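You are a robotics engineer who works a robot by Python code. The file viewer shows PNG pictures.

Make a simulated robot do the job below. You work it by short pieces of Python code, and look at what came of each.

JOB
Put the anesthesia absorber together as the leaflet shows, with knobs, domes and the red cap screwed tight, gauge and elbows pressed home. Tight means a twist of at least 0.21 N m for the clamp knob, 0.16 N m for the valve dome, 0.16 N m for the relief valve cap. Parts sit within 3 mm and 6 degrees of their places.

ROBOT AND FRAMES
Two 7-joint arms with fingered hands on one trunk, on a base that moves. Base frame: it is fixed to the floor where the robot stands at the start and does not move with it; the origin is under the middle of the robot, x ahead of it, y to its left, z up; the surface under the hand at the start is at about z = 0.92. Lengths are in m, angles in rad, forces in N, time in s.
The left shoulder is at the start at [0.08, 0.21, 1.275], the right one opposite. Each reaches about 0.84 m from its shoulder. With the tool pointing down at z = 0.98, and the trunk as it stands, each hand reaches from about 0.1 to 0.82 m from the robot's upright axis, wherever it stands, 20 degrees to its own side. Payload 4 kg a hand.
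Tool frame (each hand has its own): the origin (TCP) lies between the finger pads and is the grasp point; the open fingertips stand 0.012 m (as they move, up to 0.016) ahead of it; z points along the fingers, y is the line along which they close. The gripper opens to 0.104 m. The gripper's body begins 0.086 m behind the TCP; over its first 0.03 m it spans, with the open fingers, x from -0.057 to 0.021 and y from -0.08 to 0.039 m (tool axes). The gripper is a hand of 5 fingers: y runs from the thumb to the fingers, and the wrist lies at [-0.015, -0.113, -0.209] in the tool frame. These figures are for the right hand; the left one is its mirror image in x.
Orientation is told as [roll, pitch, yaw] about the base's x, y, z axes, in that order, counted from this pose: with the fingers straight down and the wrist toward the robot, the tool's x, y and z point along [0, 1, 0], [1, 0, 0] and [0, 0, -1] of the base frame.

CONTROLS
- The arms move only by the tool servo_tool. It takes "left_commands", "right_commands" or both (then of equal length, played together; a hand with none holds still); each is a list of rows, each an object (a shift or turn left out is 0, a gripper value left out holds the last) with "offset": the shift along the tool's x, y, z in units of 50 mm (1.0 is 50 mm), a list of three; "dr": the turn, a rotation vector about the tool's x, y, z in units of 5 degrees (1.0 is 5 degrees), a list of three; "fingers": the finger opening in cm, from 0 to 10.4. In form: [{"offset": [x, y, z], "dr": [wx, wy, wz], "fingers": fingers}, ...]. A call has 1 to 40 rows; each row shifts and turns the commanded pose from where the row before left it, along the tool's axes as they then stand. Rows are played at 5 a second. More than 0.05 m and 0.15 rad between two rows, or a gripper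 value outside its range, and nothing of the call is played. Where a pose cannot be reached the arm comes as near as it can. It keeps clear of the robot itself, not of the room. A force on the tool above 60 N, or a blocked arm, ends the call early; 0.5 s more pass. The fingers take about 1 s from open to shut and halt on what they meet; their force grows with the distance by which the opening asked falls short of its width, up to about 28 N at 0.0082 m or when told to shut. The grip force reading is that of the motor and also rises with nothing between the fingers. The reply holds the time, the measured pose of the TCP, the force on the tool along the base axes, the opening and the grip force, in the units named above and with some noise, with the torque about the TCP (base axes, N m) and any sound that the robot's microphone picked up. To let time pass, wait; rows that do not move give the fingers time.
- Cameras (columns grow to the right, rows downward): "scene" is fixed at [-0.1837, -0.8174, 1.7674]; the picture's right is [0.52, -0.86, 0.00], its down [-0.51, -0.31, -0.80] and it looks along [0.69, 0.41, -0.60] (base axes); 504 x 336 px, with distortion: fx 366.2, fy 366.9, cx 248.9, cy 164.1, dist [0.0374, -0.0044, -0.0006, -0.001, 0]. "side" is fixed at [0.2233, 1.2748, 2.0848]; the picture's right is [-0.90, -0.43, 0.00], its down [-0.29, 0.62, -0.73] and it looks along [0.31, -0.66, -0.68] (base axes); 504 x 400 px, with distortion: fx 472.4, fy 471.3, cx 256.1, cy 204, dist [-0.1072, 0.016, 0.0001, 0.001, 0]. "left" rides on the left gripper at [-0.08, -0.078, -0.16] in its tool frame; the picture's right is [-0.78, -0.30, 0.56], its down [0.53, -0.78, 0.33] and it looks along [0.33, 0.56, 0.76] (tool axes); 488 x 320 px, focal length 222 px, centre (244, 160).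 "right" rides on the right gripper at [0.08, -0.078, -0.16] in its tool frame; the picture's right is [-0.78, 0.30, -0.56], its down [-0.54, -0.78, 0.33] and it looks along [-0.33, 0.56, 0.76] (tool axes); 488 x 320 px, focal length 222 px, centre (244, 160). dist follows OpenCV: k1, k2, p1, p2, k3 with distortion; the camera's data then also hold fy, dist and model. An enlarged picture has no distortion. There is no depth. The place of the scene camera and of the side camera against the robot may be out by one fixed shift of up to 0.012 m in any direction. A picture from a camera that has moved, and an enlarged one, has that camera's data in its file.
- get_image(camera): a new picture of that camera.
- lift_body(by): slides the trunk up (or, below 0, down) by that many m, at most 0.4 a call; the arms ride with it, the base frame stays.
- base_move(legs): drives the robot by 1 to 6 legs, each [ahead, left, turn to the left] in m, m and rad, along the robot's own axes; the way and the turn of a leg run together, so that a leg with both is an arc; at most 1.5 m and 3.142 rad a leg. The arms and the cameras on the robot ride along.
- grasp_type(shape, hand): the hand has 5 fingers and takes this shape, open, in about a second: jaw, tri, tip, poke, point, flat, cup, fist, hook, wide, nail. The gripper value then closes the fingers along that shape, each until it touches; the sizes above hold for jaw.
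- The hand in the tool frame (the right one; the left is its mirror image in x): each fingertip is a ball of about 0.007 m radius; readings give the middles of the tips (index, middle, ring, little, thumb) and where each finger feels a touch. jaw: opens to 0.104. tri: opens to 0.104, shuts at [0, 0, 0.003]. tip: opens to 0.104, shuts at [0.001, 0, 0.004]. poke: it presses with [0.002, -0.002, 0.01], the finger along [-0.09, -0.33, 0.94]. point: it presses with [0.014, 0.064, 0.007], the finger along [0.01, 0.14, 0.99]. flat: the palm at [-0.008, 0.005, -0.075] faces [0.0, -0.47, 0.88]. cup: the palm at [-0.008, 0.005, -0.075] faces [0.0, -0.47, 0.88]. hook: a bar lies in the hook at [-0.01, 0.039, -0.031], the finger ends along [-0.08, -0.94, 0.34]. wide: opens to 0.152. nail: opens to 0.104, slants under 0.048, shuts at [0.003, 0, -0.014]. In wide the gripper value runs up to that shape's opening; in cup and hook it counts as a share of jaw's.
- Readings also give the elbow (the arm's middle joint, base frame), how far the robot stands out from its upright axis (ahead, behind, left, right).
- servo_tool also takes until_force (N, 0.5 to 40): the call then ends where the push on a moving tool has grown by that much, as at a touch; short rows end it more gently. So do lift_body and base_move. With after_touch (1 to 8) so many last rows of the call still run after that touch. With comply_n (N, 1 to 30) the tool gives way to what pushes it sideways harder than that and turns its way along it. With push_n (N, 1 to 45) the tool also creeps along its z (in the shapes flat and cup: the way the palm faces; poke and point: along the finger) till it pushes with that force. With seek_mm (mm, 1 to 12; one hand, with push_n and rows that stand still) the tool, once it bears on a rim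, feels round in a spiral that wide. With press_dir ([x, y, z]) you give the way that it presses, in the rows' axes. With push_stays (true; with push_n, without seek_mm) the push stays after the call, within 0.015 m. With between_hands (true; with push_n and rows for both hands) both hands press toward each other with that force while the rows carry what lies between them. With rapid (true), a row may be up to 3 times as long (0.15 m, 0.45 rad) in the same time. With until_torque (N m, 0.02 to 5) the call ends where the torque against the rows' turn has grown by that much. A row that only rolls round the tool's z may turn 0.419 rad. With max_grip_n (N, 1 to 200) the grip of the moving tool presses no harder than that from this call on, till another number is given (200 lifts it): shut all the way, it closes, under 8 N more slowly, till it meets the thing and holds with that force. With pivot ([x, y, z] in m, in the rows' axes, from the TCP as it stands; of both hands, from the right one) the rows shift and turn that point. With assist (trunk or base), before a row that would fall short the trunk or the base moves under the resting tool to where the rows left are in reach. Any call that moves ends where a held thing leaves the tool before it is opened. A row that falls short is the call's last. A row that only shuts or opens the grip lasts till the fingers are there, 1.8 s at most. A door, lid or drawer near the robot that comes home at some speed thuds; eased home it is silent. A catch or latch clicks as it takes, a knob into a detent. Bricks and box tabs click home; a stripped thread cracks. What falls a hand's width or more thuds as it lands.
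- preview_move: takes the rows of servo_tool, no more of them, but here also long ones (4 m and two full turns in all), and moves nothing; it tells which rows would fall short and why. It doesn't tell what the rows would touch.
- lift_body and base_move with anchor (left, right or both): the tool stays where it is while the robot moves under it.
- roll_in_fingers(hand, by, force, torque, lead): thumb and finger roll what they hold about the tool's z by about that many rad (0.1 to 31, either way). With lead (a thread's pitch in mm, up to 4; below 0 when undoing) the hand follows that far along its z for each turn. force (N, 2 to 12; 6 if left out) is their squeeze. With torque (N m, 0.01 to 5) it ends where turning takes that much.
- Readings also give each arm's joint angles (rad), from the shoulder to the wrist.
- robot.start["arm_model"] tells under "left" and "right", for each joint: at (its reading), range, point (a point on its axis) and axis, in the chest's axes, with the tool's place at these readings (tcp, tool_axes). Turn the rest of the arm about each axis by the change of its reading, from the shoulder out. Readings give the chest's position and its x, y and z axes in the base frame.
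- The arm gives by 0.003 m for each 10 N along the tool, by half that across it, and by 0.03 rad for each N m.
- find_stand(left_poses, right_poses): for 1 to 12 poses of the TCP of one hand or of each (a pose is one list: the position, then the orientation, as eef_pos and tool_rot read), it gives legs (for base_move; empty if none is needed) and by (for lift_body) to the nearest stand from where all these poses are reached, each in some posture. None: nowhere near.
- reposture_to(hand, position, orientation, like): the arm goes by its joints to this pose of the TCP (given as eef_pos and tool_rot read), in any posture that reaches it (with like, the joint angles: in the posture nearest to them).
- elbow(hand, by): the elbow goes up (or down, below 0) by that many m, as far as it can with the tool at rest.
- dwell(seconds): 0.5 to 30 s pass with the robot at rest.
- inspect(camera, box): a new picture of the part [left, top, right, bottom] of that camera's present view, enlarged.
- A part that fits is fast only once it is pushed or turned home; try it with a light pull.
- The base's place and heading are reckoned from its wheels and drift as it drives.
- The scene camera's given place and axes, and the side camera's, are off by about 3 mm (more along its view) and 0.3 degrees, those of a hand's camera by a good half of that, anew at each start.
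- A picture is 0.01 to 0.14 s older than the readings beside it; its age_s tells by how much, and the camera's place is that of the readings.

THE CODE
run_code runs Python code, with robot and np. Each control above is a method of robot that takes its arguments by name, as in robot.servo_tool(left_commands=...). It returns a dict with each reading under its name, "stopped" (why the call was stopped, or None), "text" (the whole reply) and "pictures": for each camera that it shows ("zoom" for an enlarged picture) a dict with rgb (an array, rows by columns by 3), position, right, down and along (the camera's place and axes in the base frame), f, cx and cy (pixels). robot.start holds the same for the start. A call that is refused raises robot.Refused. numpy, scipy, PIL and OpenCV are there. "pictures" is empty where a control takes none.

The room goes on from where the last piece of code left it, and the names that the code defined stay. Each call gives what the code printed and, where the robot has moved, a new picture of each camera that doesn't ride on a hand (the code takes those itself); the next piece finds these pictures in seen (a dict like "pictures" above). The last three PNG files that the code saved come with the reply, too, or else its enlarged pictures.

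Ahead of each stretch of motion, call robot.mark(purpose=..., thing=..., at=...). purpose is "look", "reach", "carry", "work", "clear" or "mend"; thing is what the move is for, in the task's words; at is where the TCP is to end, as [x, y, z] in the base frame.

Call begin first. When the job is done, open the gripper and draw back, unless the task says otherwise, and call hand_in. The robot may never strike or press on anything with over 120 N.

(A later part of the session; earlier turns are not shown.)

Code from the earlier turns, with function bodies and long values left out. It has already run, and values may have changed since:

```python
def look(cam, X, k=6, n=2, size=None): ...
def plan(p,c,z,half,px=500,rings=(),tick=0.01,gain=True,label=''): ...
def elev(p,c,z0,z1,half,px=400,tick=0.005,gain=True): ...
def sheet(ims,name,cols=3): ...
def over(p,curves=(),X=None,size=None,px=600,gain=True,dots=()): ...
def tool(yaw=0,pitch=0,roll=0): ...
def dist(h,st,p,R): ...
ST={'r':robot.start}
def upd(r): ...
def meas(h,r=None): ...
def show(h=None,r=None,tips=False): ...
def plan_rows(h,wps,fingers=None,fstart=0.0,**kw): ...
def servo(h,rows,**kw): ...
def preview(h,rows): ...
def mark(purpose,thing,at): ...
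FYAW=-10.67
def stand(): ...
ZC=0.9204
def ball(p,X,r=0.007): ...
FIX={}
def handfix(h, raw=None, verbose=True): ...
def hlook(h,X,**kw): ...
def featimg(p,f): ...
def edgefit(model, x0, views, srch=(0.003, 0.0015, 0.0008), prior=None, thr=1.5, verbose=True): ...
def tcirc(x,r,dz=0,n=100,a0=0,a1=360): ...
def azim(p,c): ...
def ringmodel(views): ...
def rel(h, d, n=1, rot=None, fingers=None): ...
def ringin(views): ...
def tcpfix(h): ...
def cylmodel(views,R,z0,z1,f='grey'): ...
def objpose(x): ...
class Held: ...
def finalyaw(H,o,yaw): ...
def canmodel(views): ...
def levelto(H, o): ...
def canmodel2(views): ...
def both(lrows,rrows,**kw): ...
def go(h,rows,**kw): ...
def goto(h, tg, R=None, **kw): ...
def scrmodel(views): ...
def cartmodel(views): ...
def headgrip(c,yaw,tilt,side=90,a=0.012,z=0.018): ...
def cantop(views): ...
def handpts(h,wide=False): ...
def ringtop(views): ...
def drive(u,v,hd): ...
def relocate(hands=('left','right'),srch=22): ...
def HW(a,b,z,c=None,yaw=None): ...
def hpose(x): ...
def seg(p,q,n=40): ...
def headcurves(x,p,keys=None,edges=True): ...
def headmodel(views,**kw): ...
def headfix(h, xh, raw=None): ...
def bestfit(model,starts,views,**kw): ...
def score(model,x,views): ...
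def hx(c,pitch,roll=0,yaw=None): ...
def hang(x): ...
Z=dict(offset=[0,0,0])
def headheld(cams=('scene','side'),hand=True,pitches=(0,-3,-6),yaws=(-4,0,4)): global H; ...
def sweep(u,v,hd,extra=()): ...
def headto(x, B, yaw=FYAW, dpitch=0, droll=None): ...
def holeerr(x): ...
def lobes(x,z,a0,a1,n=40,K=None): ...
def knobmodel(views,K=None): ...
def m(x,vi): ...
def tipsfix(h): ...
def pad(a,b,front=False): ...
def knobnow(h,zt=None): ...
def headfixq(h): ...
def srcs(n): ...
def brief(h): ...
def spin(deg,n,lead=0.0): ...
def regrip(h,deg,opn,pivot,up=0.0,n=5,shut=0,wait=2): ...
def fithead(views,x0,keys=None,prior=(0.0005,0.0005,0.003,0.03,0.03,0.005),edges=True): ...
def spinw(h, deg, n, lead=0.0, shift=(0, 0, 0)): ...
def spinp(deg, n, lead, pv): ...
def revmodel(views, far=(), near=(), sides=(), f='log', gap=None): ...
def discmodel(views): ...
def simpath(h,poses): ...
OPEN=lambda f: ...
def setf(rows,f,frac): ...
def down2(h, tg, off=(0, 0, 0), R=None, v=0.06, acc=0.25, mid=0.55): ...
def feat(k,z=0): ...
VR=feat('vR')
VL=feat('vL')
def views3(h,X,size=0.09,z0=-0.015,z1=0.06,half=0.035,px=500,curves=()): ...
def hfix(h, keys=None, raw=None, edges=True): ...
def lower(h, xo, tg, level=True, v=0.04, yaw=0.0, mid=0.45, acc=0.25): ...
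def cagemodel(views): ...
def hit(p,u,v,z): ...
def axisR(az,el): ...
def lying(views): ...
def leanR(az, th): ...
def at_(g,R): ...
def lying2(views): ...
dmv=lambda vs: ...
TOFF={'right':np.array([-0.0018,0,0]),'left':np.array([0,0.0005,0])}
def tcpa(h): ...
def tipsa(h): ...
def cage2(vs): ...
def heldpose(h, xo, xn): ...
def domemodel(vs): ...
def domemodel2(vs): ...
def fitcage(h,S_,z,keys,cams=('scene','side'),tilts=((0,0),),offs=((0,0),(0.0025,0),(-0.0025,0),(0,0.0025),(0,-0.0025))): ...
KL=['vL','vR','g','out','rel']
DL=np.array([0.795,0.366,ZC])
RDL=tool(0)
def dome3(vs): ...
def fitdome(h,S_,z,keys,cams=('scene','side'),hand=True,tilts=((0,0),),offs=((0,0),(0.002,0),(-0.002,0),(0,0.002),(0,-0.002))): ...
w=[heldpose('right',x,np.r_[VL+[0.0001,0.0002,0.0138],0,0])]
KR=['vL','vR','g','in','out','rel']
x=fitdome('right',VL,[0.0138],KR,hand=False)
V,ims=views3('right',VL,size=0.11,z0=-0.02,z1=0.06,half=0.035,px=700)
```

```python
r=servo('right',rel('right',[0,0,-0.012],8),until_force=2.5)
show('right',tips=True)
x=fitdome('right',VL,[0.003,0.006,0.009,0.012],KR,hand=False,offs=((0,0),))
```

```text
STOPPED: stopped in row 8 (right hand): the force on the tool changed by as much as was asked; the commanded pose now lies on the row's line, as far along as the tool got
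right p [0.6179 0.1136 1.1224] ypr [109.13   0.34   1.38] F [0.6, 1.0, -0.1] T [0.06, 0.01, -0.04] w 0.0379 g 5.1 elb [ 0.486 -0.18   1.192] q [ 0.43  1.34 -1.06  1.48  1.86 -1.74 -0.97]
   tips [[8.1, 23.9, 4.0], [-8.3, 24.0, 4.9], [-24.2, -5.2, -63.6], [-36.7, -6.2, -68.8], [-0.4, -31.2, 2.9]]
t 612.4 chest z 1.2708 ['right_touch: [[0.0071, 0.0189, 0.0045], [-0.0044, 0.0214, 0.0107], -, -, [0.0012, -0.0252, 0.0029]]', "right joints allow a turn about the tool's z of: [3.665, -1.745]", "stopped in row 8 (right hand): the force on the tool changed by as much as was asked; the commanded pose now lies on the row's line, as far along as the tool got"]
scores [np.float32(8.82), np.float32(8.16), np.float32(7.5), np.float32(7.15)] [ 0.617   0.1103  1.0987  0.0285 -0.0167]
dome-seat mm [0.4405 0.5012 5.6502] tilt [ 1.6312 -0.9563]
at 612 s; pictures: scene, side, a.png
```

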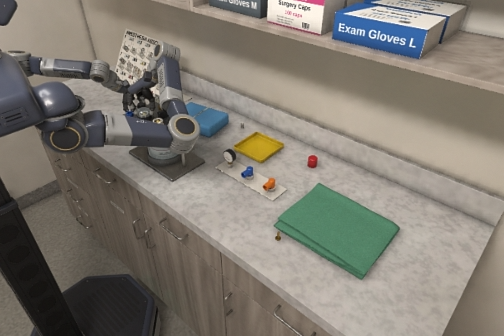

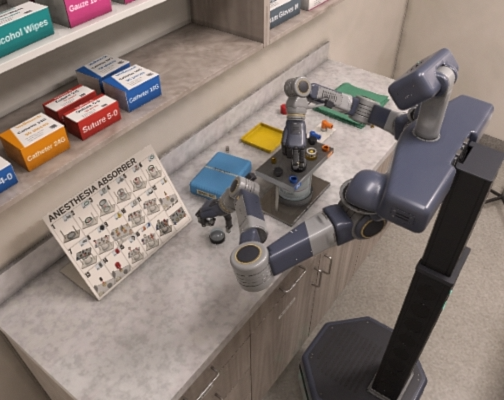

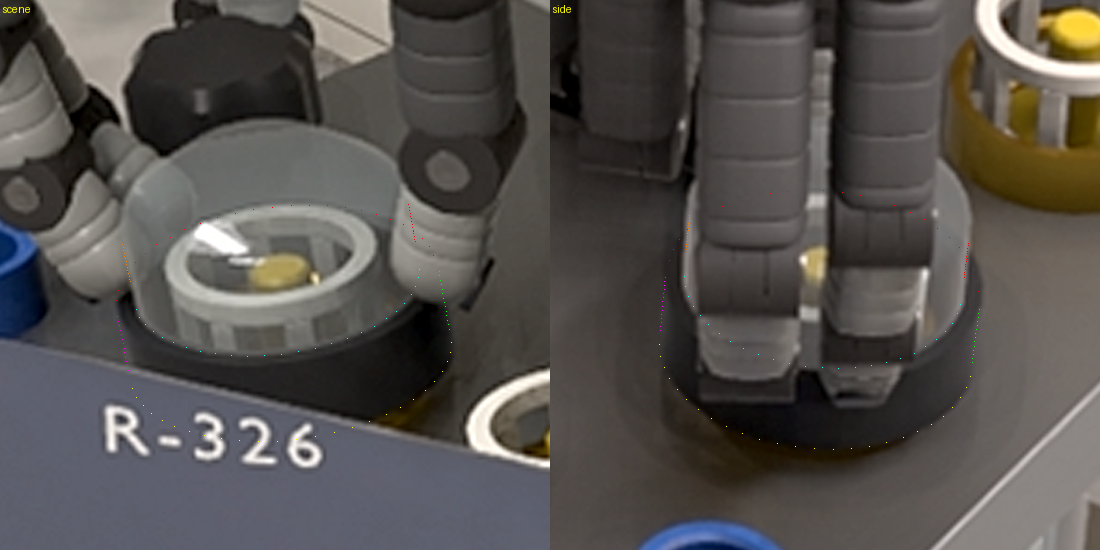

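```python
PD=[0.0018,-0.0022,0]
print(preview('right',spin(115,12)))
mark('work','valve dome',VL+[0,0,0.028])
r=servo('right',[Z]+spin(115,12),push_n=3,until_torque=0.2,pivot=PD,max_grip_n=12)
show('right',tips=True)
x=fitdome('right',VL,[0.004,0.006],KR,hand=False,cams=('side',),offs=((0,0),))
V,ims=views3('right',VL,size=0.11,z0=-0.025,z1=0.06,half=0.042)
sheet(ims,'a.png',cols=3)
```

```text
every row is in reach
right p [0.6193 0.1082 1.1222] ypr [-5.92  0.52 -0.8 ] F [3.2, -0.4, 2.8] T [0.06, -0.14, 0.05] w 0.0358 g 11.3 elb [ 0.497 -0.172  1.218] q [ 0.38  1.42 -1.2   2.06  0.92 -1.91  1.33]
   tips [[9.7, 23.4, 4.6], [-8.3, 24.0, 4.9], [-25.1, -3.6, -66.6], [-37.9, -4.9, -70.6], [-0.9, -30.9, 2.9]]
t 615.4 chest z 1.2709 ['right_touch: [[0.0079, 0.0196, 0.0057], [-0.005, 0.0228, 0.0104], -, -, [0.0003, -0.025, 0.0025]]', "right joints allow a turn about the tool's z of: [1.745, -3.84]"]
scores [np.float32(9.04), np.float32(9.03)] [ 0.6178  0.1091  1.0966  0.0191 -0.0095]
dome-seat mm [ 1.1936 -0.727   3.5585] tilt [ 1.0936 -0.5457]
at 615 s; pictures: scene, side, a.png
```

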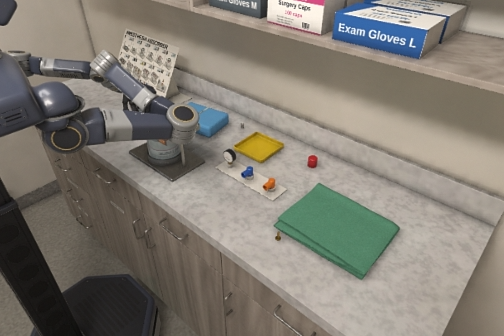

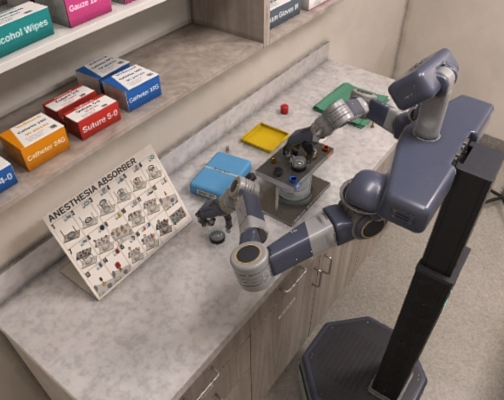

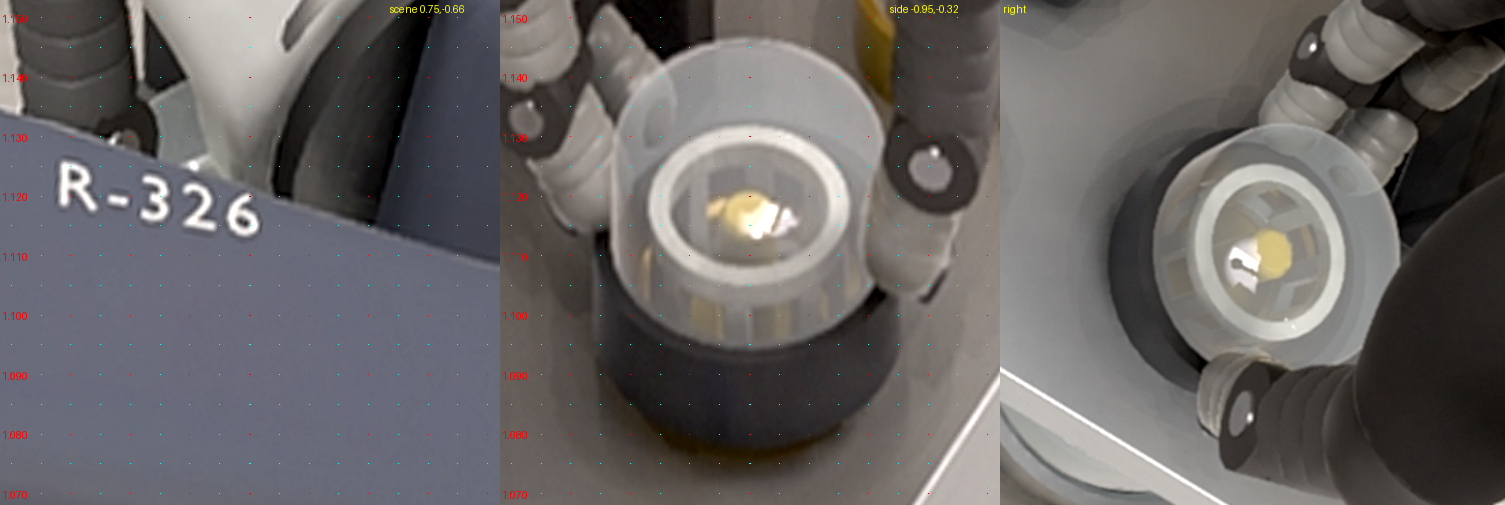

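```python
def dometop(S_):
    pd=look('side',S_+[0,0,0.02],size=0.1,n=3);return elev(pd,S_,S_[2]-0.025,S_[2]+0.06,0.035,px=400)
ims=[dometop(VL)]
for k in range(2):
    r=regrip('right',150,5.7,PD,n=7,wait=2); brief('right')
    r=servo('right',spin(150,18,0.002),until_torque=0.2,pivot=PD); brief('right')
    ims.append(dometop(VL))
    if r['stopped'] or np.hypot(*r['right_wrist_force'][:2])>12: break
show('right',tips=True)
sheet(ims,'a.png',cols=4)
```

```text
right [0.614  0.1137 1.1215] [144.1  -0.5   1.3] F [-1.7, 1.7, 1.4] T [0.13, 0.06, 0.05] w 0.0381 g 9.4 t 619.9 | None []
right [0.6218 0.1064 1.1219] [-5.5  0.6 -0.7] F [2.6, -1.8, 1.6] T [-0.03, -0.16, 0.04] w 0.036 g 12.0 t 623.9 | None []
right [0.6154 0.1128 1.1203] [144.3  -0.3   1.4] F [-0.1, 0.5, 0.6] T [0.06, 0.07, 0.0] w 0.0374 g 8.7 t 628.5 | None []
right [0.6198 0.1088 1.12  ] [-5.5  0.5 -0.7] F [2.0, -0.9, 0.0] T [-0.01, -0.11, 0.0] w 0.0365 g 11.9 t 632.5 | None []
right p [0.6198 0.1088 1.12  ] ypr [-5.52  0.46 -0.69] F [2.0, -0.9, 0.0] T [-0.01, -0.11, 0.0] w 0.0365 g 11.9 elb [ 0.472 -0.193  1.352] q [ 0.48  1.85 -1.48  2.07  1.21 -1.5   1.54]
   tips [[9.0, 23.1, 3.8], [-8.7, 24.5, 4.4], [-24.8, -5.2, -65.4], [-37.0, -6.0, -70.3], [0.0, -30.5, 2.8]]
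t 632.5 chest z 1.2738 ['right_touch: [[0.0083, 0.0191, 0.004], [-0.0047, 0.0215, 0.0121], -, -, [0.0011, -0.0247, 0.003]]', "right joints allow a turn about the tool's z of: [1.745, -3.84]"]
at 632 s; pictures: scene, side, a.png
```

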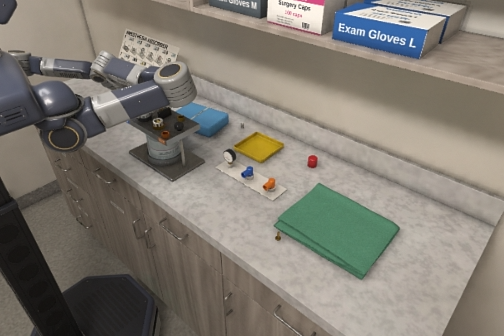

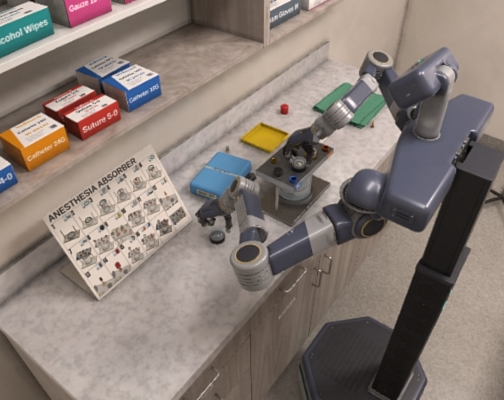

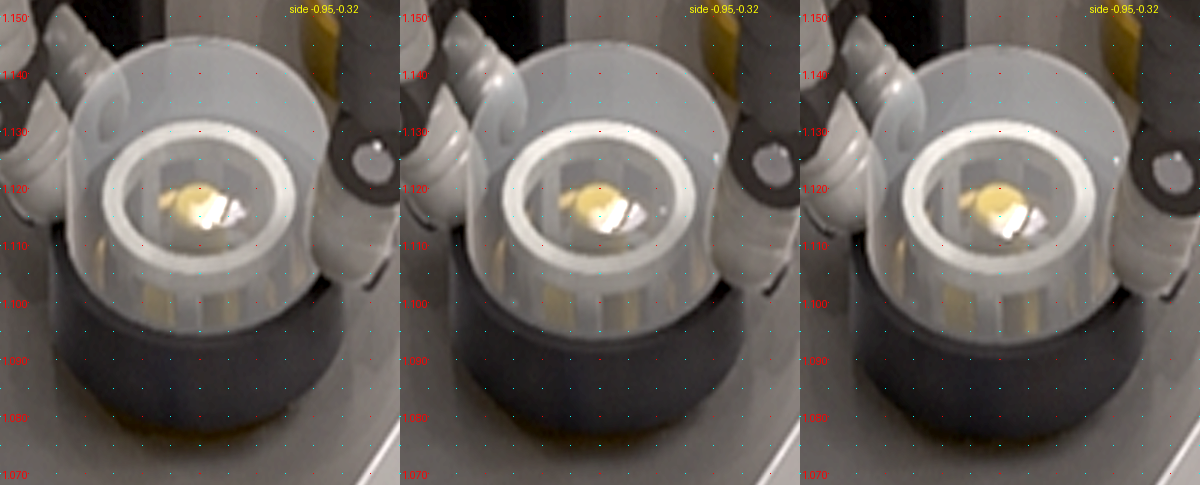

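```python
ims=[]
for k in range(4):
    r=regrip('right',150,5.7,PD,n=7,wait=2); brief('right')
    r=servo('right',spin(150,18,0.0018),until_torque=0.2,pivot=PD); brief('right')
    ims.append(dometop(VL))
    if r['stopped'] or np.hypot(*r['right_wrist_force'][:2])>12 or r['right_wrist_torque'][2]>0.14: break
show('right',tips=True)
sheet(ims,'a.png',cols=4)
```

```text
right [0.6162 0.1135 1.1198] [144.2  -0.7   1.4] F [-1.1, 1.3, -0.6] T [0.02, 0.02, -0.02] w 0.0369 g 8.5 t 637.0 | None []
right [0.6207 0.1078 1.1205] [-5.6  0.6 -0.9] F [3.3, -1.4, -0.1] T [-0.03, -0.07, 0.0] w 0.0355 g 12.3 t 641.1 | None []
right [0.6154 0.1134 1.1208] [144.5  -0.5   1.4] F [0.9, -0.5, 0.9] T [0.04, 0.01, 0.04] w 0.0358 g 11.9 t 646.1 | None []
right [0.6194 0.1076 1.1205] [-5.2  0.7 -0.7] F [0.4, -1.7, -0.4] T [0.01, -0.14, 0.02] w 0.0356 g 12.2 t 650.3 | None []
right [0.6164 0.114  1.1194] [144.5  -0.5   1.3] F [-1.0, 0.7, 0.3] T [-0.01, -0.02, 0.03] w 0.0376 g 8.3 t 654.9 | None []
right [0.6192 0.1073 1.1208] [-5.4  0.9 -0.8] F [2.8, -2.2, -0.3] T [-0.01, -0.11, 0.0] w 0.0345 g 12.5 t 658.9 | None []
right [0.6162 0.1136 1.1214] [144.8  -0.2   1.4] F [-1.2, -0.2, -0.1] T [0.01, 0.02, 0.01] w 0.0365 g 8.9 t 663.5 | None []
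right [0.6215 0.1077 1.1207] [-5.4  0.7 -0.7] F [3.1, -1.5, 0.3] T [0.02, -0.11, 0.02] w 0.0356 g 12.5 t 667.5 | None []
right p [0.6215 0.1077 1.1207] ypr [-5.41  0.69 -0.74] F [3.1, -1.5, 0.3] T [0.02, -0.11, 0.02] w 0.0356 g 12.5 elb [ 0.474 -0.194  1.361] q [ 0.48  1.87 -1.49  2.06  1.24 -1.48  1.54]
   tips [[10.3, 23.3, 3.8], [-8.6, 21.9, 3.4], [-24.4, -4.7, -66.2], [-37.5, -5.9, -70.3], [-2.4, -30.3, 3.1]]
t 667.5 chest z 1.2731 ['right_touch: [[0.0093, 0.018, 0.0037], [-0.0069, 0.0182, 0.0041], -, -, [-0.0004, -0.0252, 0.0034]]', "right joints allow a turn about the tool's z of: [1.745, -3.84]"]
at 667 s; pictures: scene, side, a.png
```

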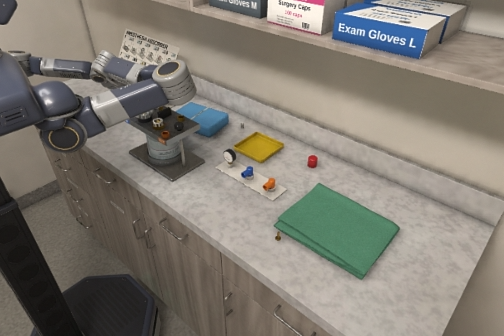

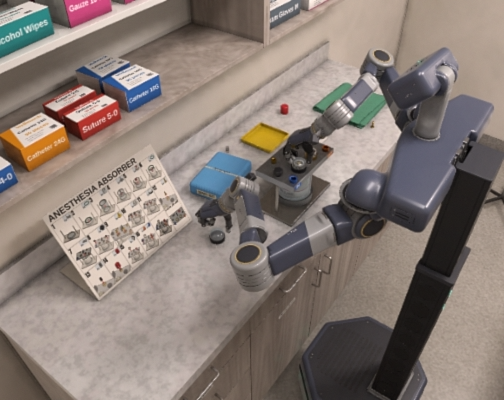

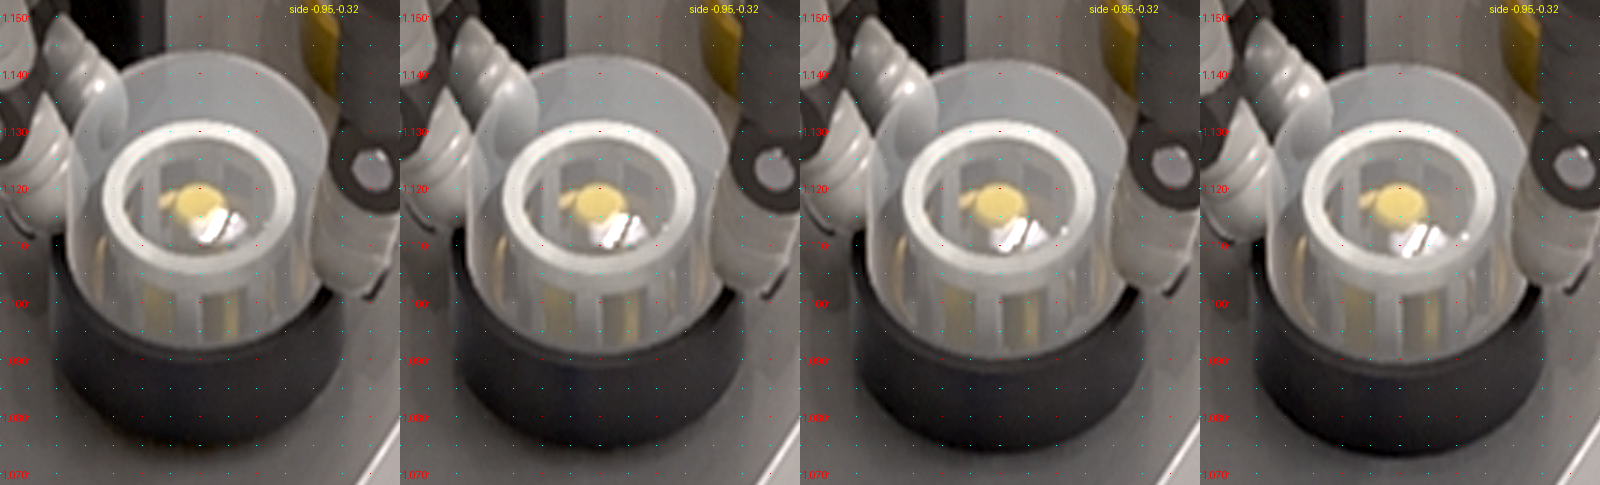

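```python
rows=[OPEN(5.7),dict(offset=[0,0,0.0012/0.05])]+[dict(offset=[0,0,0],dr=[0,0,-150/7/5]) for i in range(7)]+[OPEN(0),Z,Z,Z]
r=servo('right',rows,pivot=PD,max_grip_n=16);brief('right')
r=servo('right',spin(150,30,0.0018),until_torque=0.22,pivot=PD); brief('right')
show('right',tips=True)
sheet([dometop(VL)],'a.png',cols=4)
```

```text
right [0.6156 0.1131 1.1197] [144.8  -0.2   1.4] F [-0.3, 0.4, 0.3] T [0.01, -0.02, -0.02] w 0.0369 g 16.2 t 672.6 | None []
right [0.6192 0.1117 1.1189] [87.5  0.7  1. ] F [2.5, 0.6, 0.8] T [0.03, 0.0, 0.21] w 0.0362 g 16.5 t 676.0 | stopped in row 13 (right hand): the torque grew by the amount asked; the commanded pose is now the measured one []
STOPPED: stopped in row 13 (right hand): the torque grew by the amount asked; the commanded pose is now the measured one
right p [0.6192 0.1117 1.1189] ypr [87.53  0.69  1.03] F [2.5, 0.6, 0.8] T [0.03, 0.0, 0.21] w 0.0362 g 16.5 elb [ 0.447 -0.232  1.275] q [ 0.65  1.59 -1.38  1.66  2.02 -1.28 -0.7 ]
   tips [[8.4, 23.4, 2.9], [-8.9, 22.5, 4.0], [-24.7, -4.0, -65.3], [-36.9, -6.1, -70.3], [-0.5, -30.1, 2.4]]
t 676.0 chest z 1.2729 ['right_touch: [[0.0063, 0.0197, 0.0035], [-0.0068, 0.0173, 0.0045], -, -, [0.0003, -0.0243, 0.0029]]', "right joints allow a turn about the tool's z of: [0.524, -2.269]", 'stopped in row 13 (right hand): the torque grew by the amount asked; the commanded pose is now the measured one']
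at 676 s; pictures: scene, side, a.png
```

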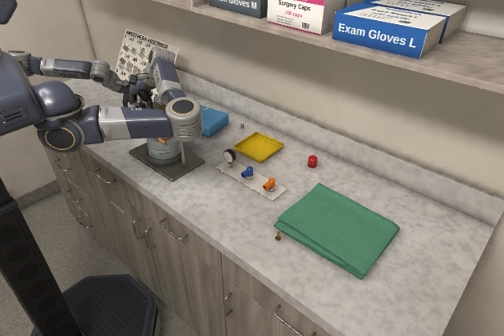

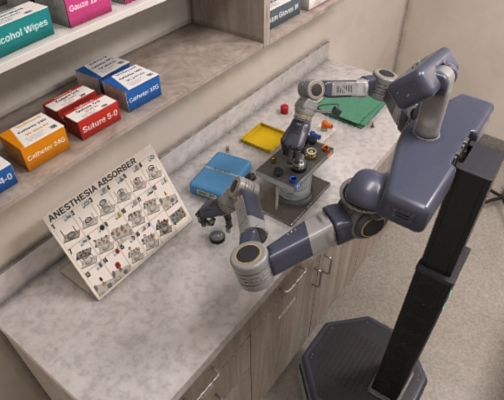

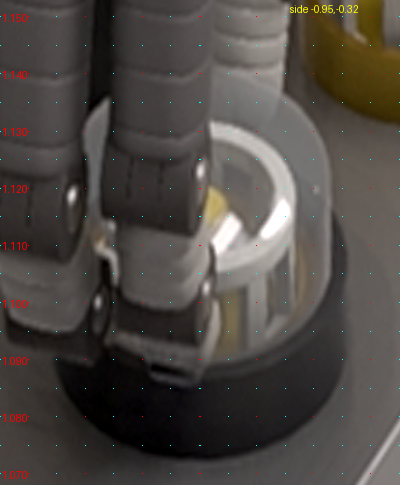

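```python
r=servo('right',spin(3,2)+[Z,Z],pivot=PD,until_torque=0.12); brief('right')
T=[r['right_wrist_torque'][2]]
r=upd(robot.dwell(seconds=0.5));T.append(r['right_wrist_torque'][2]);print(T)
show('right',tips=True)
# measure the left hand's hover and the poppet meanwhile
pl=handfix('left');pd=look('side',DL+[0,0,0.03],size=0.14,n=3)
def fitfix(model,p0,vs,**kw):
    x=edgefit(lambda x,vi:model(np.r_[x,p0[2]],vi),p0[:2],vs,**kw);return np.r_[x,p0[2]]
DL=fitfix(domemodel2([pl,pd]),DL,[pl,pd],thr=0.6);print(tcpa('left')[0])
ims=[over(p,[ball(p,t) for t in tipsa('left')[[0,1,4]]]+[c for c,f,s in domemodel2([p])(DL,0)],X=DL+[0,0,0.035],size=0.13,px=500) for p in(pd,pl)]
PP=np.array([0.501,-0.5036,ZC]);VP=[look(cam,PP+[0,0,0.015],size=0.06,n=4) for cam in('scene','side')]
ims+=[elev(p,PP,ZC-0.015,ZC+0.045,0.025,px=416) for p in VP]
sheet(ims,'a.png',cols=4)
```

```text
right [0.6192 0.1115 1.1191] [84.7  0.9  0.7] F [2.9, 1.3, 0.5] T [0.09, -0.01, 0.3] w 0.0362 g 15.6 t 677.3 | None []
[0.3, 0.29]
right p [0.6193 0.1114 1.1191] ypr [84.72  0.86  0.74] F [2.2, 1.1, -0.3] T [0.08, 0.02, 0.29] w 0.0362 g 15.8 elb [ 0.446 -0.234  1.276] q [ 0.66  1.6  -1.38  1.69  2.   -1.25 -0.65]
   tips [[8.4, 23.4, 2.9], [-8.9, 22.5, 4.0], [-24.7, -4.0, -65.3], [-36.9, -6.1, -70.3], [-0.5, -30.1, 2.4]]
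t 677.8 chest z 1.2729 ['left_mean force: [-0.06, -0.42, 0.14]', 'right_mean force: [2.47, 1.85, 0.02]', 'right_touch: [[0.0074, 0.019, 0.0045], [-0.0073, 0.0169, 0.004], -, -, [0.001, -0.0244, 0.0022]]']
left n 136 map-minus-seen mm [-1.59  0.63] mad [0.29 0.3 ] at [0.84 0.28]
left cam shift mm [-0.7  -0.63 -1.1 ] rot mrad [ 5.51  0.76 -0.42] res 0.2
fit [0.7937 0.3671] n 140 inl 96 sd mm [0.04 0.06]
[0.7922 0.3679 0.9821]
at 678 s; pictures: scene, side, a.png
```

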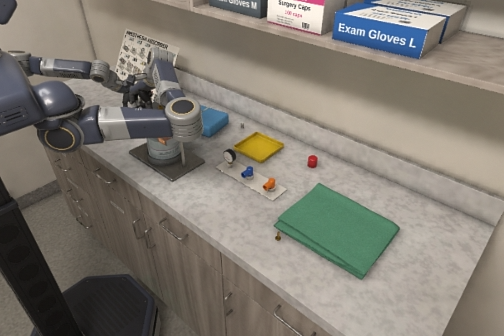

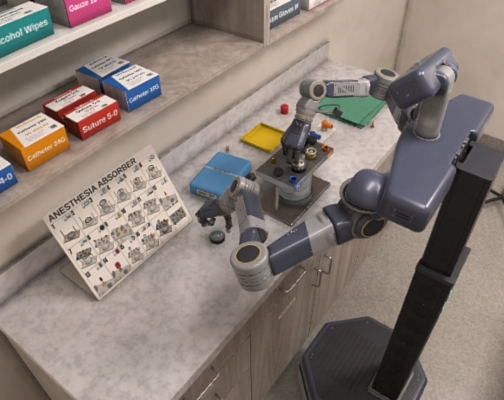

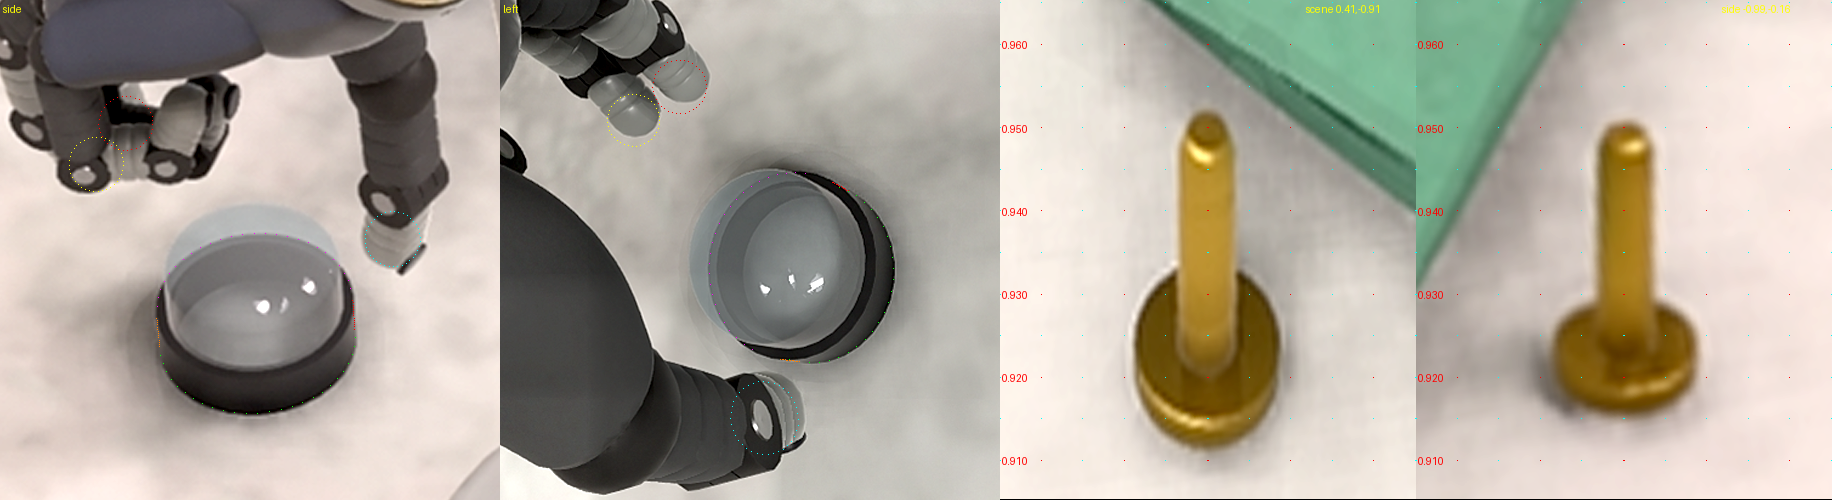

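```python
def popmodel(vs): return revmodel(vs,far=[(0.0085,0.0038,40),(0.0028,0.0288)],near=[(0.0083,0.0004)],sides=[(0.0035,0.012,0.027)],f='yellow')
PP=fitfix(popmodel(VP),PP,VP,thr=0.6)
ps=look('scene',PP,size=0.25,n=2);pd=look('side',PP,size=0.25,n=2)
sheet([plan(ps,PP,ZC,0.1,px=600),plan(pd,PP,ZC,0.1,px=600),over(VP[0],[c for c,f,s in popmodel(VP)(PP,0)],X=PP+[0,0,0.015],size=0.05,px=400)],'a.png')
st=stand()
for yw in(-100,-80,-60,-40,-20,0): print(yw,round(dist('right',st,PP+[0,0,0.026],tool(yw)),3),end=' | ')
```

```text
fit [ 0.5011 -0.5034] n 213 inl 98 sd mm [0.05 0.05]
-100 0.475 | -80 0.46 | -60 0.462 | -40 0.48 | -20 0.51 | 0 0.547 |
at 678 s; pictures: a.png
```

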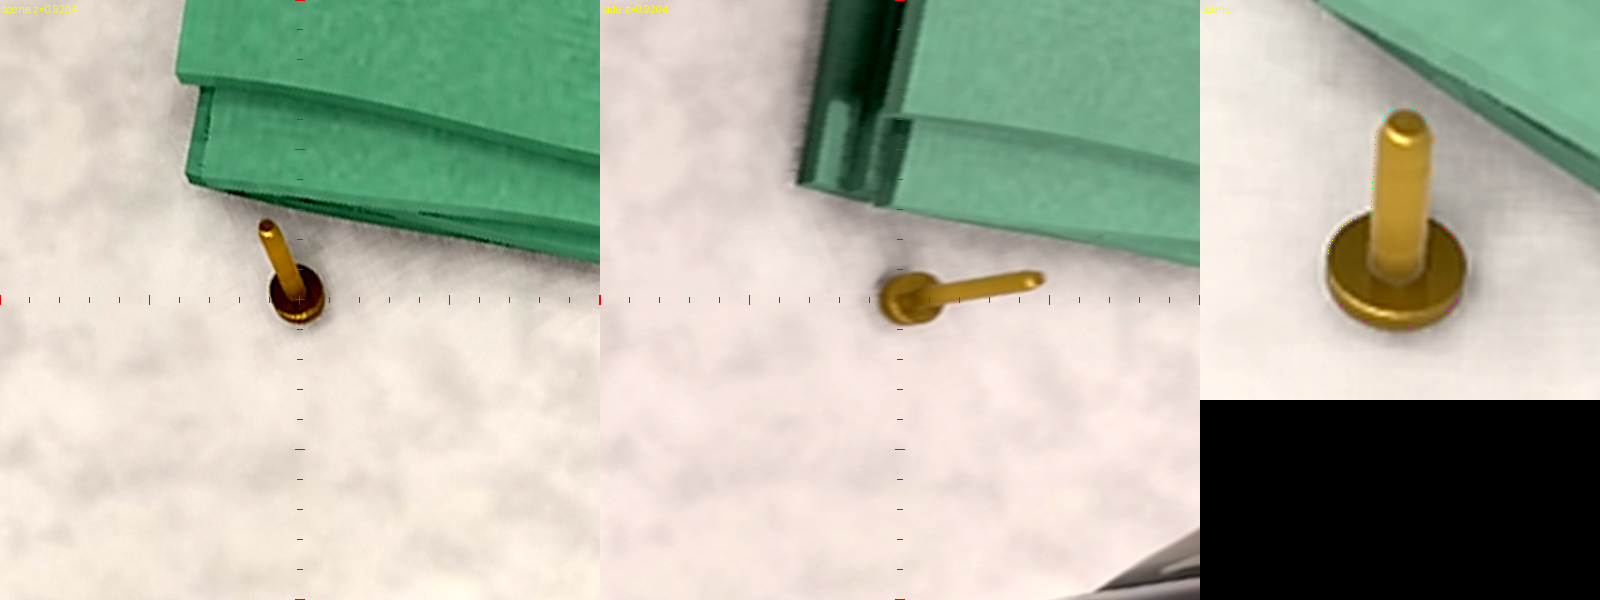

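```python
mark('clear','valve dome',VL+[0,0,0.075])
r=servo('right',[OPEN(5.8)])
pr_,Rr_=meas('right')
RPP=tool(-50)
wr=[(pr_+[0,0,0.05],Rr_),(np.array([0.60,-0.08,1.175]),tool(45)),(np.array([0.515,-0.42,1.07]),tool(-35)),(PP+[0,0,0.055],RPP)]
rr=plan_rows('right',wr,v=0.23,w=0.68,acc=0.35)[0]
tl=DL+[0,0,0.0262]-RDL@[0,-0.001,0]
lr=down2('left',tl,tcpfix('left')[1]@TOFF['left'],v=0.04)
mark('reach','valve dome and poppet',tl)
r=both(lr,rr+[Z])
show(tips=True)
pl=handfix('left');print((tcpa('left')[0]-tl)*1000)
pd=look('side',DL+[0,0,0.03],size=0.14,n=3)
ims=[over(p,[ball(p,t) for t in tipsa('left')[[0,1,4]]]+[c for c,f,s in domemodel2([p])(DL,0)],X=DL+[0,0,0.025],size=0.12,px=500) for p in(pd,pl)]
ims.append(dometop(VL))
sheet(ims,'a.png',cols=4)
```

```text
left p [0.7943 0.3651 0.9442] ypr [-0.14  0.17 -0.17] F [0.0, -0.1, 0.1] T [-0.03, 0.01, 0.01] w 0.0671 g 0.0 elb [0.523 0.636 1.196] q [ 0.98  1.3  -1.77  1.7   0.68 -1.08  1.15]
   tips [[-8.5, 41.1, 4.0], [7.7, 40.6, 4.1], [25.4, -7.1, -55.4], [36.1, -7.6, -61.7], [-0.8, -41.7, 3.2]]
right p [ 0.5012 -0.5034  0.973 ] ypr [-49.87   0.17   0.  ] F [0.3, -0.2, 0.6] T [-0.01, 0.01, -0.01] w 0.0579 g 0.0 elb [ 0.156 -0.275  1.23 ] q [ 1.67  1.42 -1.69  1.25  1.23 -0.8   0.39]
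   tips [[8.7, 35.9, 3.8], [-8.8, 36.3, 3.2], [-25.0, -7.8, -54.3], [-35.7, -8.2, -61.7], [-0.1, -36.9, 3.4]]
t 685.5 chest z 1.2725 ["left joints allow a turn about the tool's z of: [3.316, -2.443]", "right joints allow a turn about the tool's z of: [2.094, -1.396]"]
left n 106 map-minus-seen mm [-0.26 -0.62] mad [0.35 0.35] at [0.85 0.28]
left cam shift mm [-1.51 -0.8   1.34] rot mrad [ 0.24 -1.33  1.96] res 0.26
[-1.3237 -1.526  -0.9408]
at 685 s; pictures: scene, side, a.png
```

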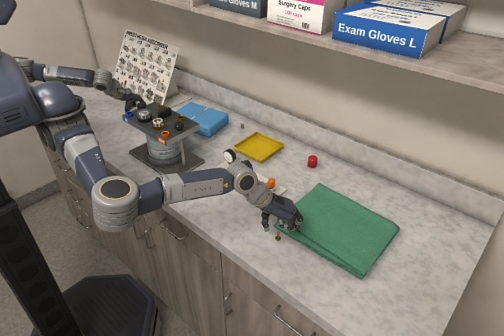

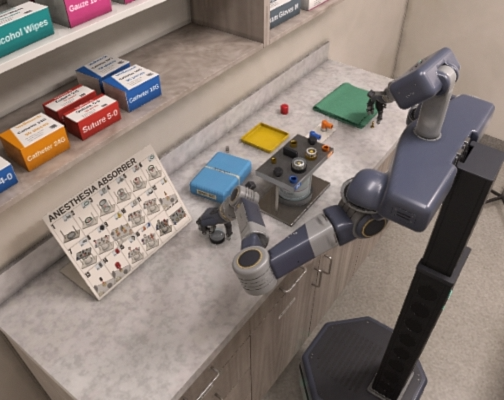

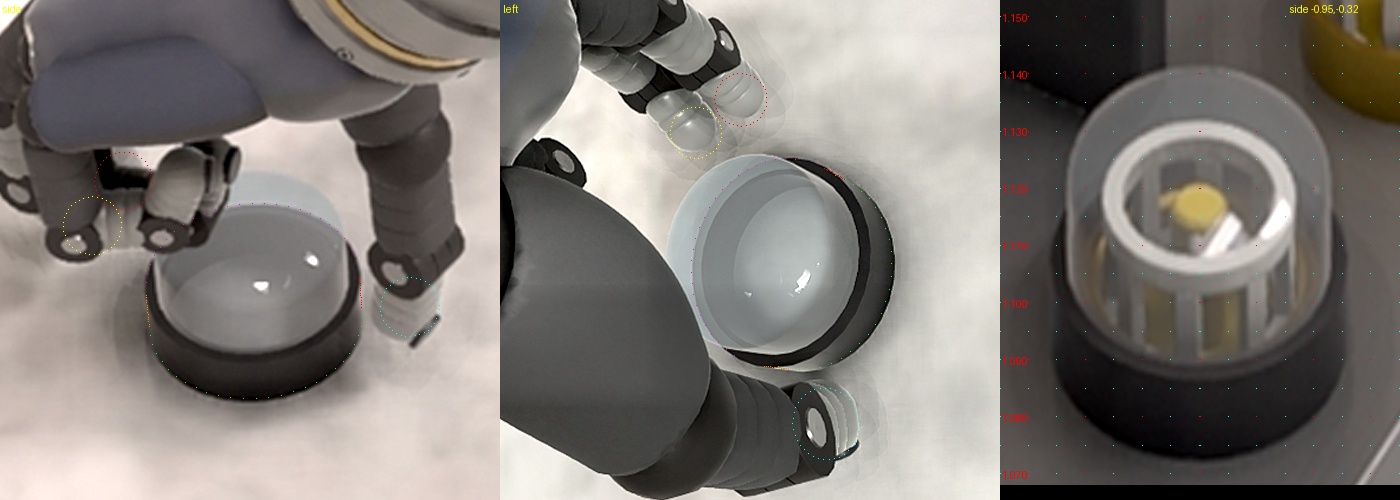

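```python
rows=rel('left',[0.0025,0.001,0.0004])+[OPEN(0),Z,Z]
r=servo('left',rows,max_grip_n=5)
show('left',tips=True)
tp=np.array(ST['r']['left_fingertips'])
assert 0.02<tp[0][1]<0.03 and -0.034<tp[4][1]<-0.024
pl_,Rl_=meas('left')
HDL=np.array([-0.0008,(tp[0][1]+tp[1][1])/4+tp[4][1]/2+0.0003,0]);print(HDL)
RS=tool(FYAW-10)
wl=[(pl_+[0,0,0.035],Rl_),(np.array([0.76,0.29,1.13]),tool(-5)),(np.array([0.66,0.12,1.185]),tool(-16)),(VR+[0,0,0.078]-RS@HDL,RS),(VR+[0,0,0.043]-RS@HDL,RS)]
rows,poses=plan_rows('left',wl,v=0.2,w=0.6,acc=0.3)
print(preview('left',rows+[dict(offset=[0,0,0.3])]+spin(150,10)))
mark('carry','valve dome',wl[-1][0])
r=go('left',rows+[Z,Z])
show('left',tips=True)
V,ims=views3('left',VR,size=0.11,z0=-0.02,z1=0.07,half=0.042)
sheet(ims,'b.png',cols=3)
x=fitdome('left',VR,[0.0175],KL,hand=False)
```

```text
left p [0.7985 0.3663 0.9456] ypr [-0.14  0.11 -0.17] F [0.4, -0.1, -0.5] T [0.06, -0.01, -0.01] w 0.0398 g 5.1 elb [0.523 0.636 1.196] q [ 0.98  1.3  -1.76  1.69  0.69 -1.08  1.14]
   tips [[-9.1, 24.9, 2.7], [7.9, 26.3, 3.3], [25.0, -7.0, -60.6], [36.5, -6.3, -67.0], [0.4, -28.7, 4.3]]
t 687.7 chest z 1.2725 ['left_mean force: [-0.3, -0.21, 0.45]', 'left_touch: [[-0.0073, 0.02, 0.0028], [0.007, 0.0203, 0.0055], -, -, [0.0009, -0.024, 0.0034]]', 'right_mean force: [-0.03, 0.05, -0.11]', "left joints allow a turn about the tool's z of: [3.142, -2.443]"]
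[-0.0008 -0.0013  0.    ]
every row is in reach
left p [0.6044 0.0305 1.1372] ypr [-20.36   0.17   0.11] F [-0.1, -0.6, -0.1] T [-0.01, -0.03, -0.01] w 0.0396 g 5.2 elb [0.627 0.364 1.333] q [-0.07  1.78 -1.49  1.66  1.14 -1.62  1.54]
   tips [[-9.1, 24.9, 2.7], [7.8, 24.6, 3.7], [25.3, -4.7, -63.9], [37.0, -5.8, -69.3], [0.4, -28.7, 4.3]]
t 692.0 chest z 1.2731 ['left_mean force: [0.17, -0.36, -0.23]', 'left_touch: [[-0.0074, 0.0199, 0.0027], [0.0069, 0.0198, 0.0038], -, -, [0.0013, -0.0247, 0.0027]]', 'right_mean force: [0.08, 0.37, 0.29]', "left joints allow a turn about the tool's z of: [2.793, -1.047]"]
scores [np.float32(9.76), np.float32(9.69), np.float32(9.66), np.float32(9.6), np.float32(9.43)] [ 0.6022  0.0292  1.1105 -0.0478  0.021 ]
dome-seat mm [ 0.6157 -2.0381 17.3661] tilt [-2.7372  1.2018]
at 692 s; pictures: scene, side, b.png, a.png
```

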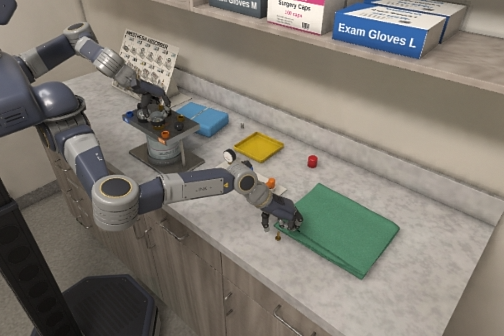

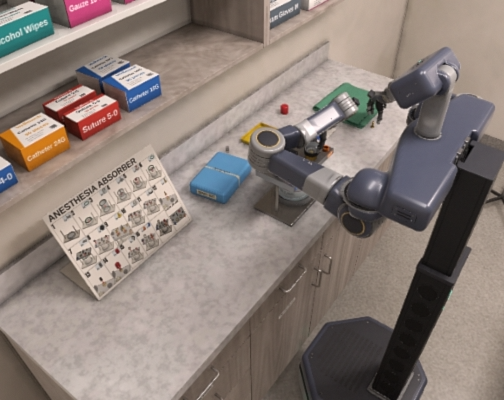

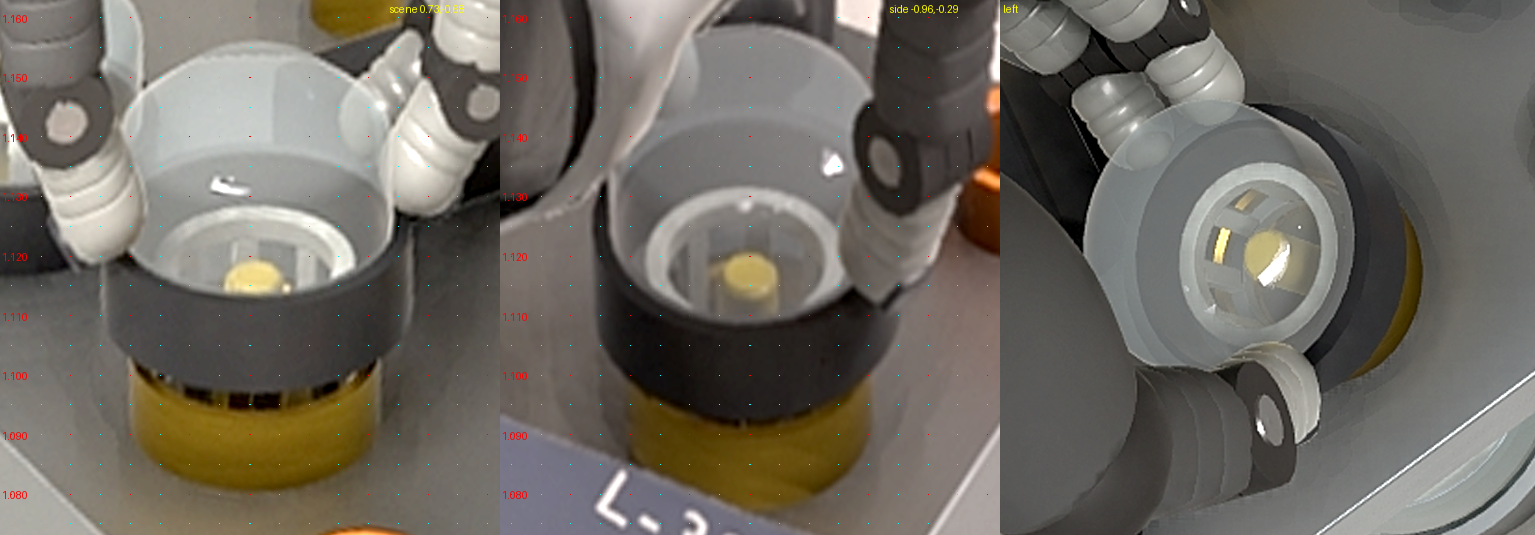

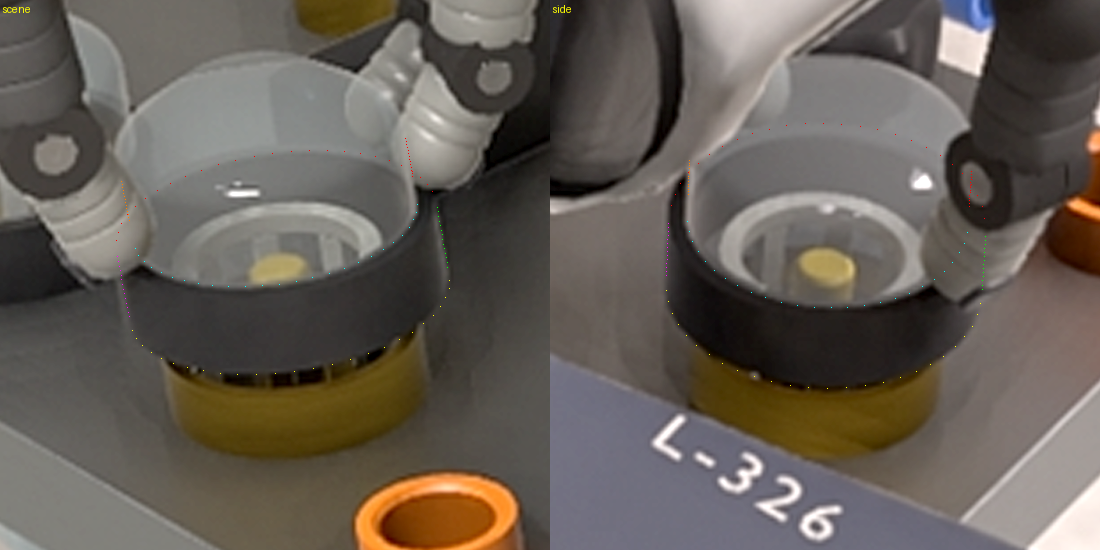

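```python
FIX['left']=np.zeros(6)
w=[heldpose('left',x*[1,1,1,0.85,0.85],np.r_[VR+[0.0003,-0.0007,0.0138],0,0])]
r=servo('left',plan_rows('left',w,v=0.015,w=0.2,acc=0.1)[0]+[Z,Z])
show('left')
x=fitdome('left',VR,[0.0138],KL,hand=False)
```

```text
left p [0.6034 0.033  1.1328] ypr [-20.42  -0.06   2.18] F [-1.1, -0.7, 0.1] T [0.0, 0.03, -0.01] w 0.0396 g 4.8 elb [0.619 0.353 1.342] q [-0.09  1.8  -1.52  1.65  1.16 -1.62  1.54]
t 693.1 chest z 1.2718 ['left_mean force: [-0.11, 0.09, -0.07]', 'left_touch: [[-0.0067, 0.0193, 0.003], [0.0067, 0.0201, 0.0039], -, -, [0.0015, -0.0238, 0.0032]]', 'right_mean force: [0.07, 0.2, 0.35]', "left joints allow a turn about the tool's z of: [2.793, -1.047]"]
scores [np.float32(10.2), np.float32(10.2), np.float32(10.19), np.float32(10.0), np.float32(8.84)] [ 0.6022  0.0309  1.1072 -0.0162  0.0103]
dome-seat mm [ 0.6883 -0.3348 14.0889] tilt [-0.9274  0.5896]
at 693 s; pictures: scene, side, a.png
```

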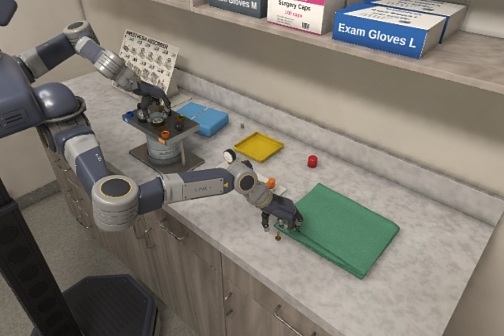

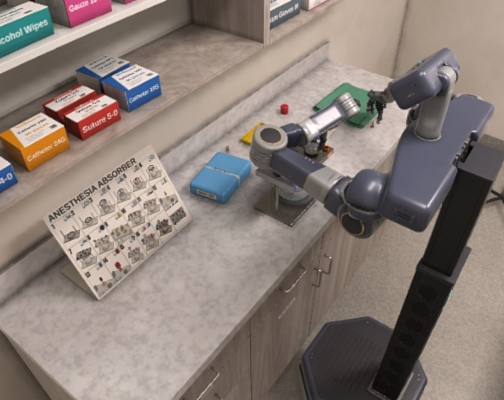

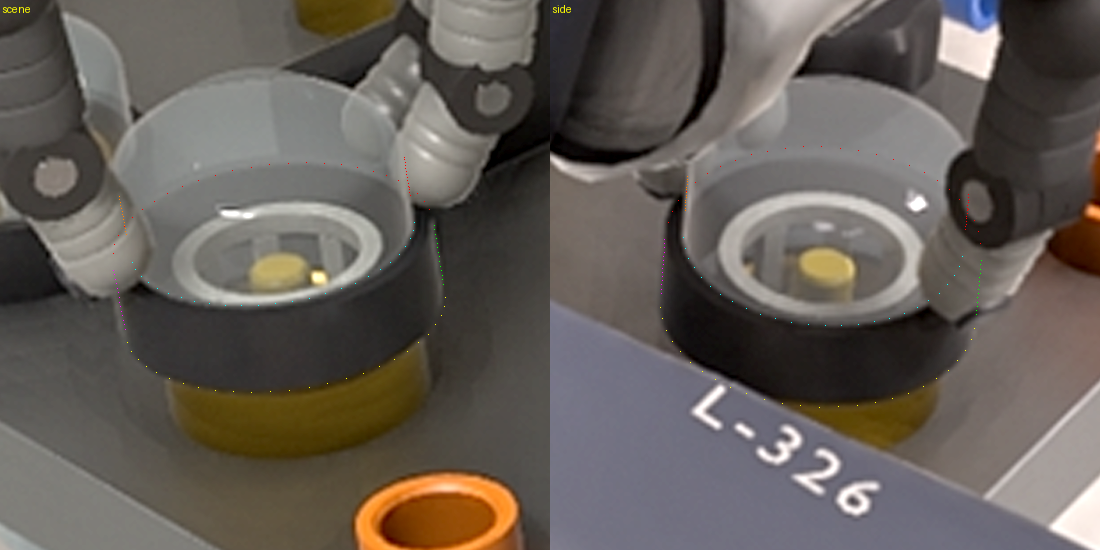

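```python
r=servo('left',rel('left',[-0.0003,-0.0002,-0.012],8),until_force=2.5)
show('left',tips=True)
x=fitdome('left',VR,[0.006,0.009,0.012],KL,hand=False,offs=((0,0),))
if x[2]-VR[2]<0.0068 and np.hypot(x[3],x[4])<0.05:
    PDL=[0.0008,-0.002,0]
    mark('work','valve dome',VR+[0,0,0.028])
    r=servo('left',[Z]+spin(150,15),push_n=3,until_torque=0.2,pivot=PDL,max_grip_n=12)
    show('left',tips=True)
    V,ims=views3('left',VR,size=0.11,z0=-0.025,z1=0.06,half=0.042)
    sheet(ims,'b.png',cols=3)
```

```text
STOPPED: stopped in row 8 (left hand): the force on the tool changed by as much as was asked; the commanded pose now lies on the row's line, as far along as the tool got
left p [0.6026 0.0312 1.1233] ypr [-20.53  -0.17   2.23] F [0.4, -0.3, -0.1] T [-0.02, 0.02, -0.02] w 0.0396 g 5.0 elb [0.622 0.353 1.334] q [-0.1   1.78 -1.54  1.65  1.14 -1.62  1.55]
   tips [[-9.1, 24.9, 2.7], [7.8, 24.6, 3.7], [25.3, -4.7, -63.9], [37.0, -5.8, -69.3], [-1.7, -29.2, 3.5]]
t 695.2 chest z 1.2718 ['left_touch: [[-0.007, 0.0202, 0.0023], [0.0074, 0.021, 0.0036], -, -, [0.0003, -0.0231, 0.0031]]', "left joints allow a turn about the tool's z of: [2.793, -1.047]", "stopped in row 8 (left hand): the force on the tool changed by as much as was asked; the commanded pose now lies on the row's line, as far along as the tool got"]
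scores [np.float32(9.64), np.float32(7.71), np.float32(6.04)] [ 0.6022  0.0299  1.0982 -0.0226  0.0021]
dome-seat mm [ 0.6795 -1.4011  5.1271] tilt [-1.2937  0.1209]
left p [0.6007 0.0313 1.1234] ypr [-170.54    1.15   -2.23] F [2.8, -1.2, 2.0] T [-0.07, 0.0, 0.06] w 0.0363 g 11.9 elb [0.615 0.307 1.252] q [-0.26  1.54 -1.17  0.78  1.9  -1.94 -1.58]
   tips [[-9.2, 22.8, 4.4], [8.9, 24.1, 2.6], [25.1, -3.3, -64.9], [37.0, -5.8, -69.3], [0.6, -30.2, 2.5]]
t 698.8 chest z 1.2708 ['left_touch: [[-0.0068, 0.018, 0.0043], [0.0087, 0.0207, 0.0043], -, -, [0.0012, -0.0244, 0.0034]]', "left joints allow a turn about the tool's z of: [0.349, -3.665]"]
at 699 s; pictures: scene, side, a.png, b.png
```

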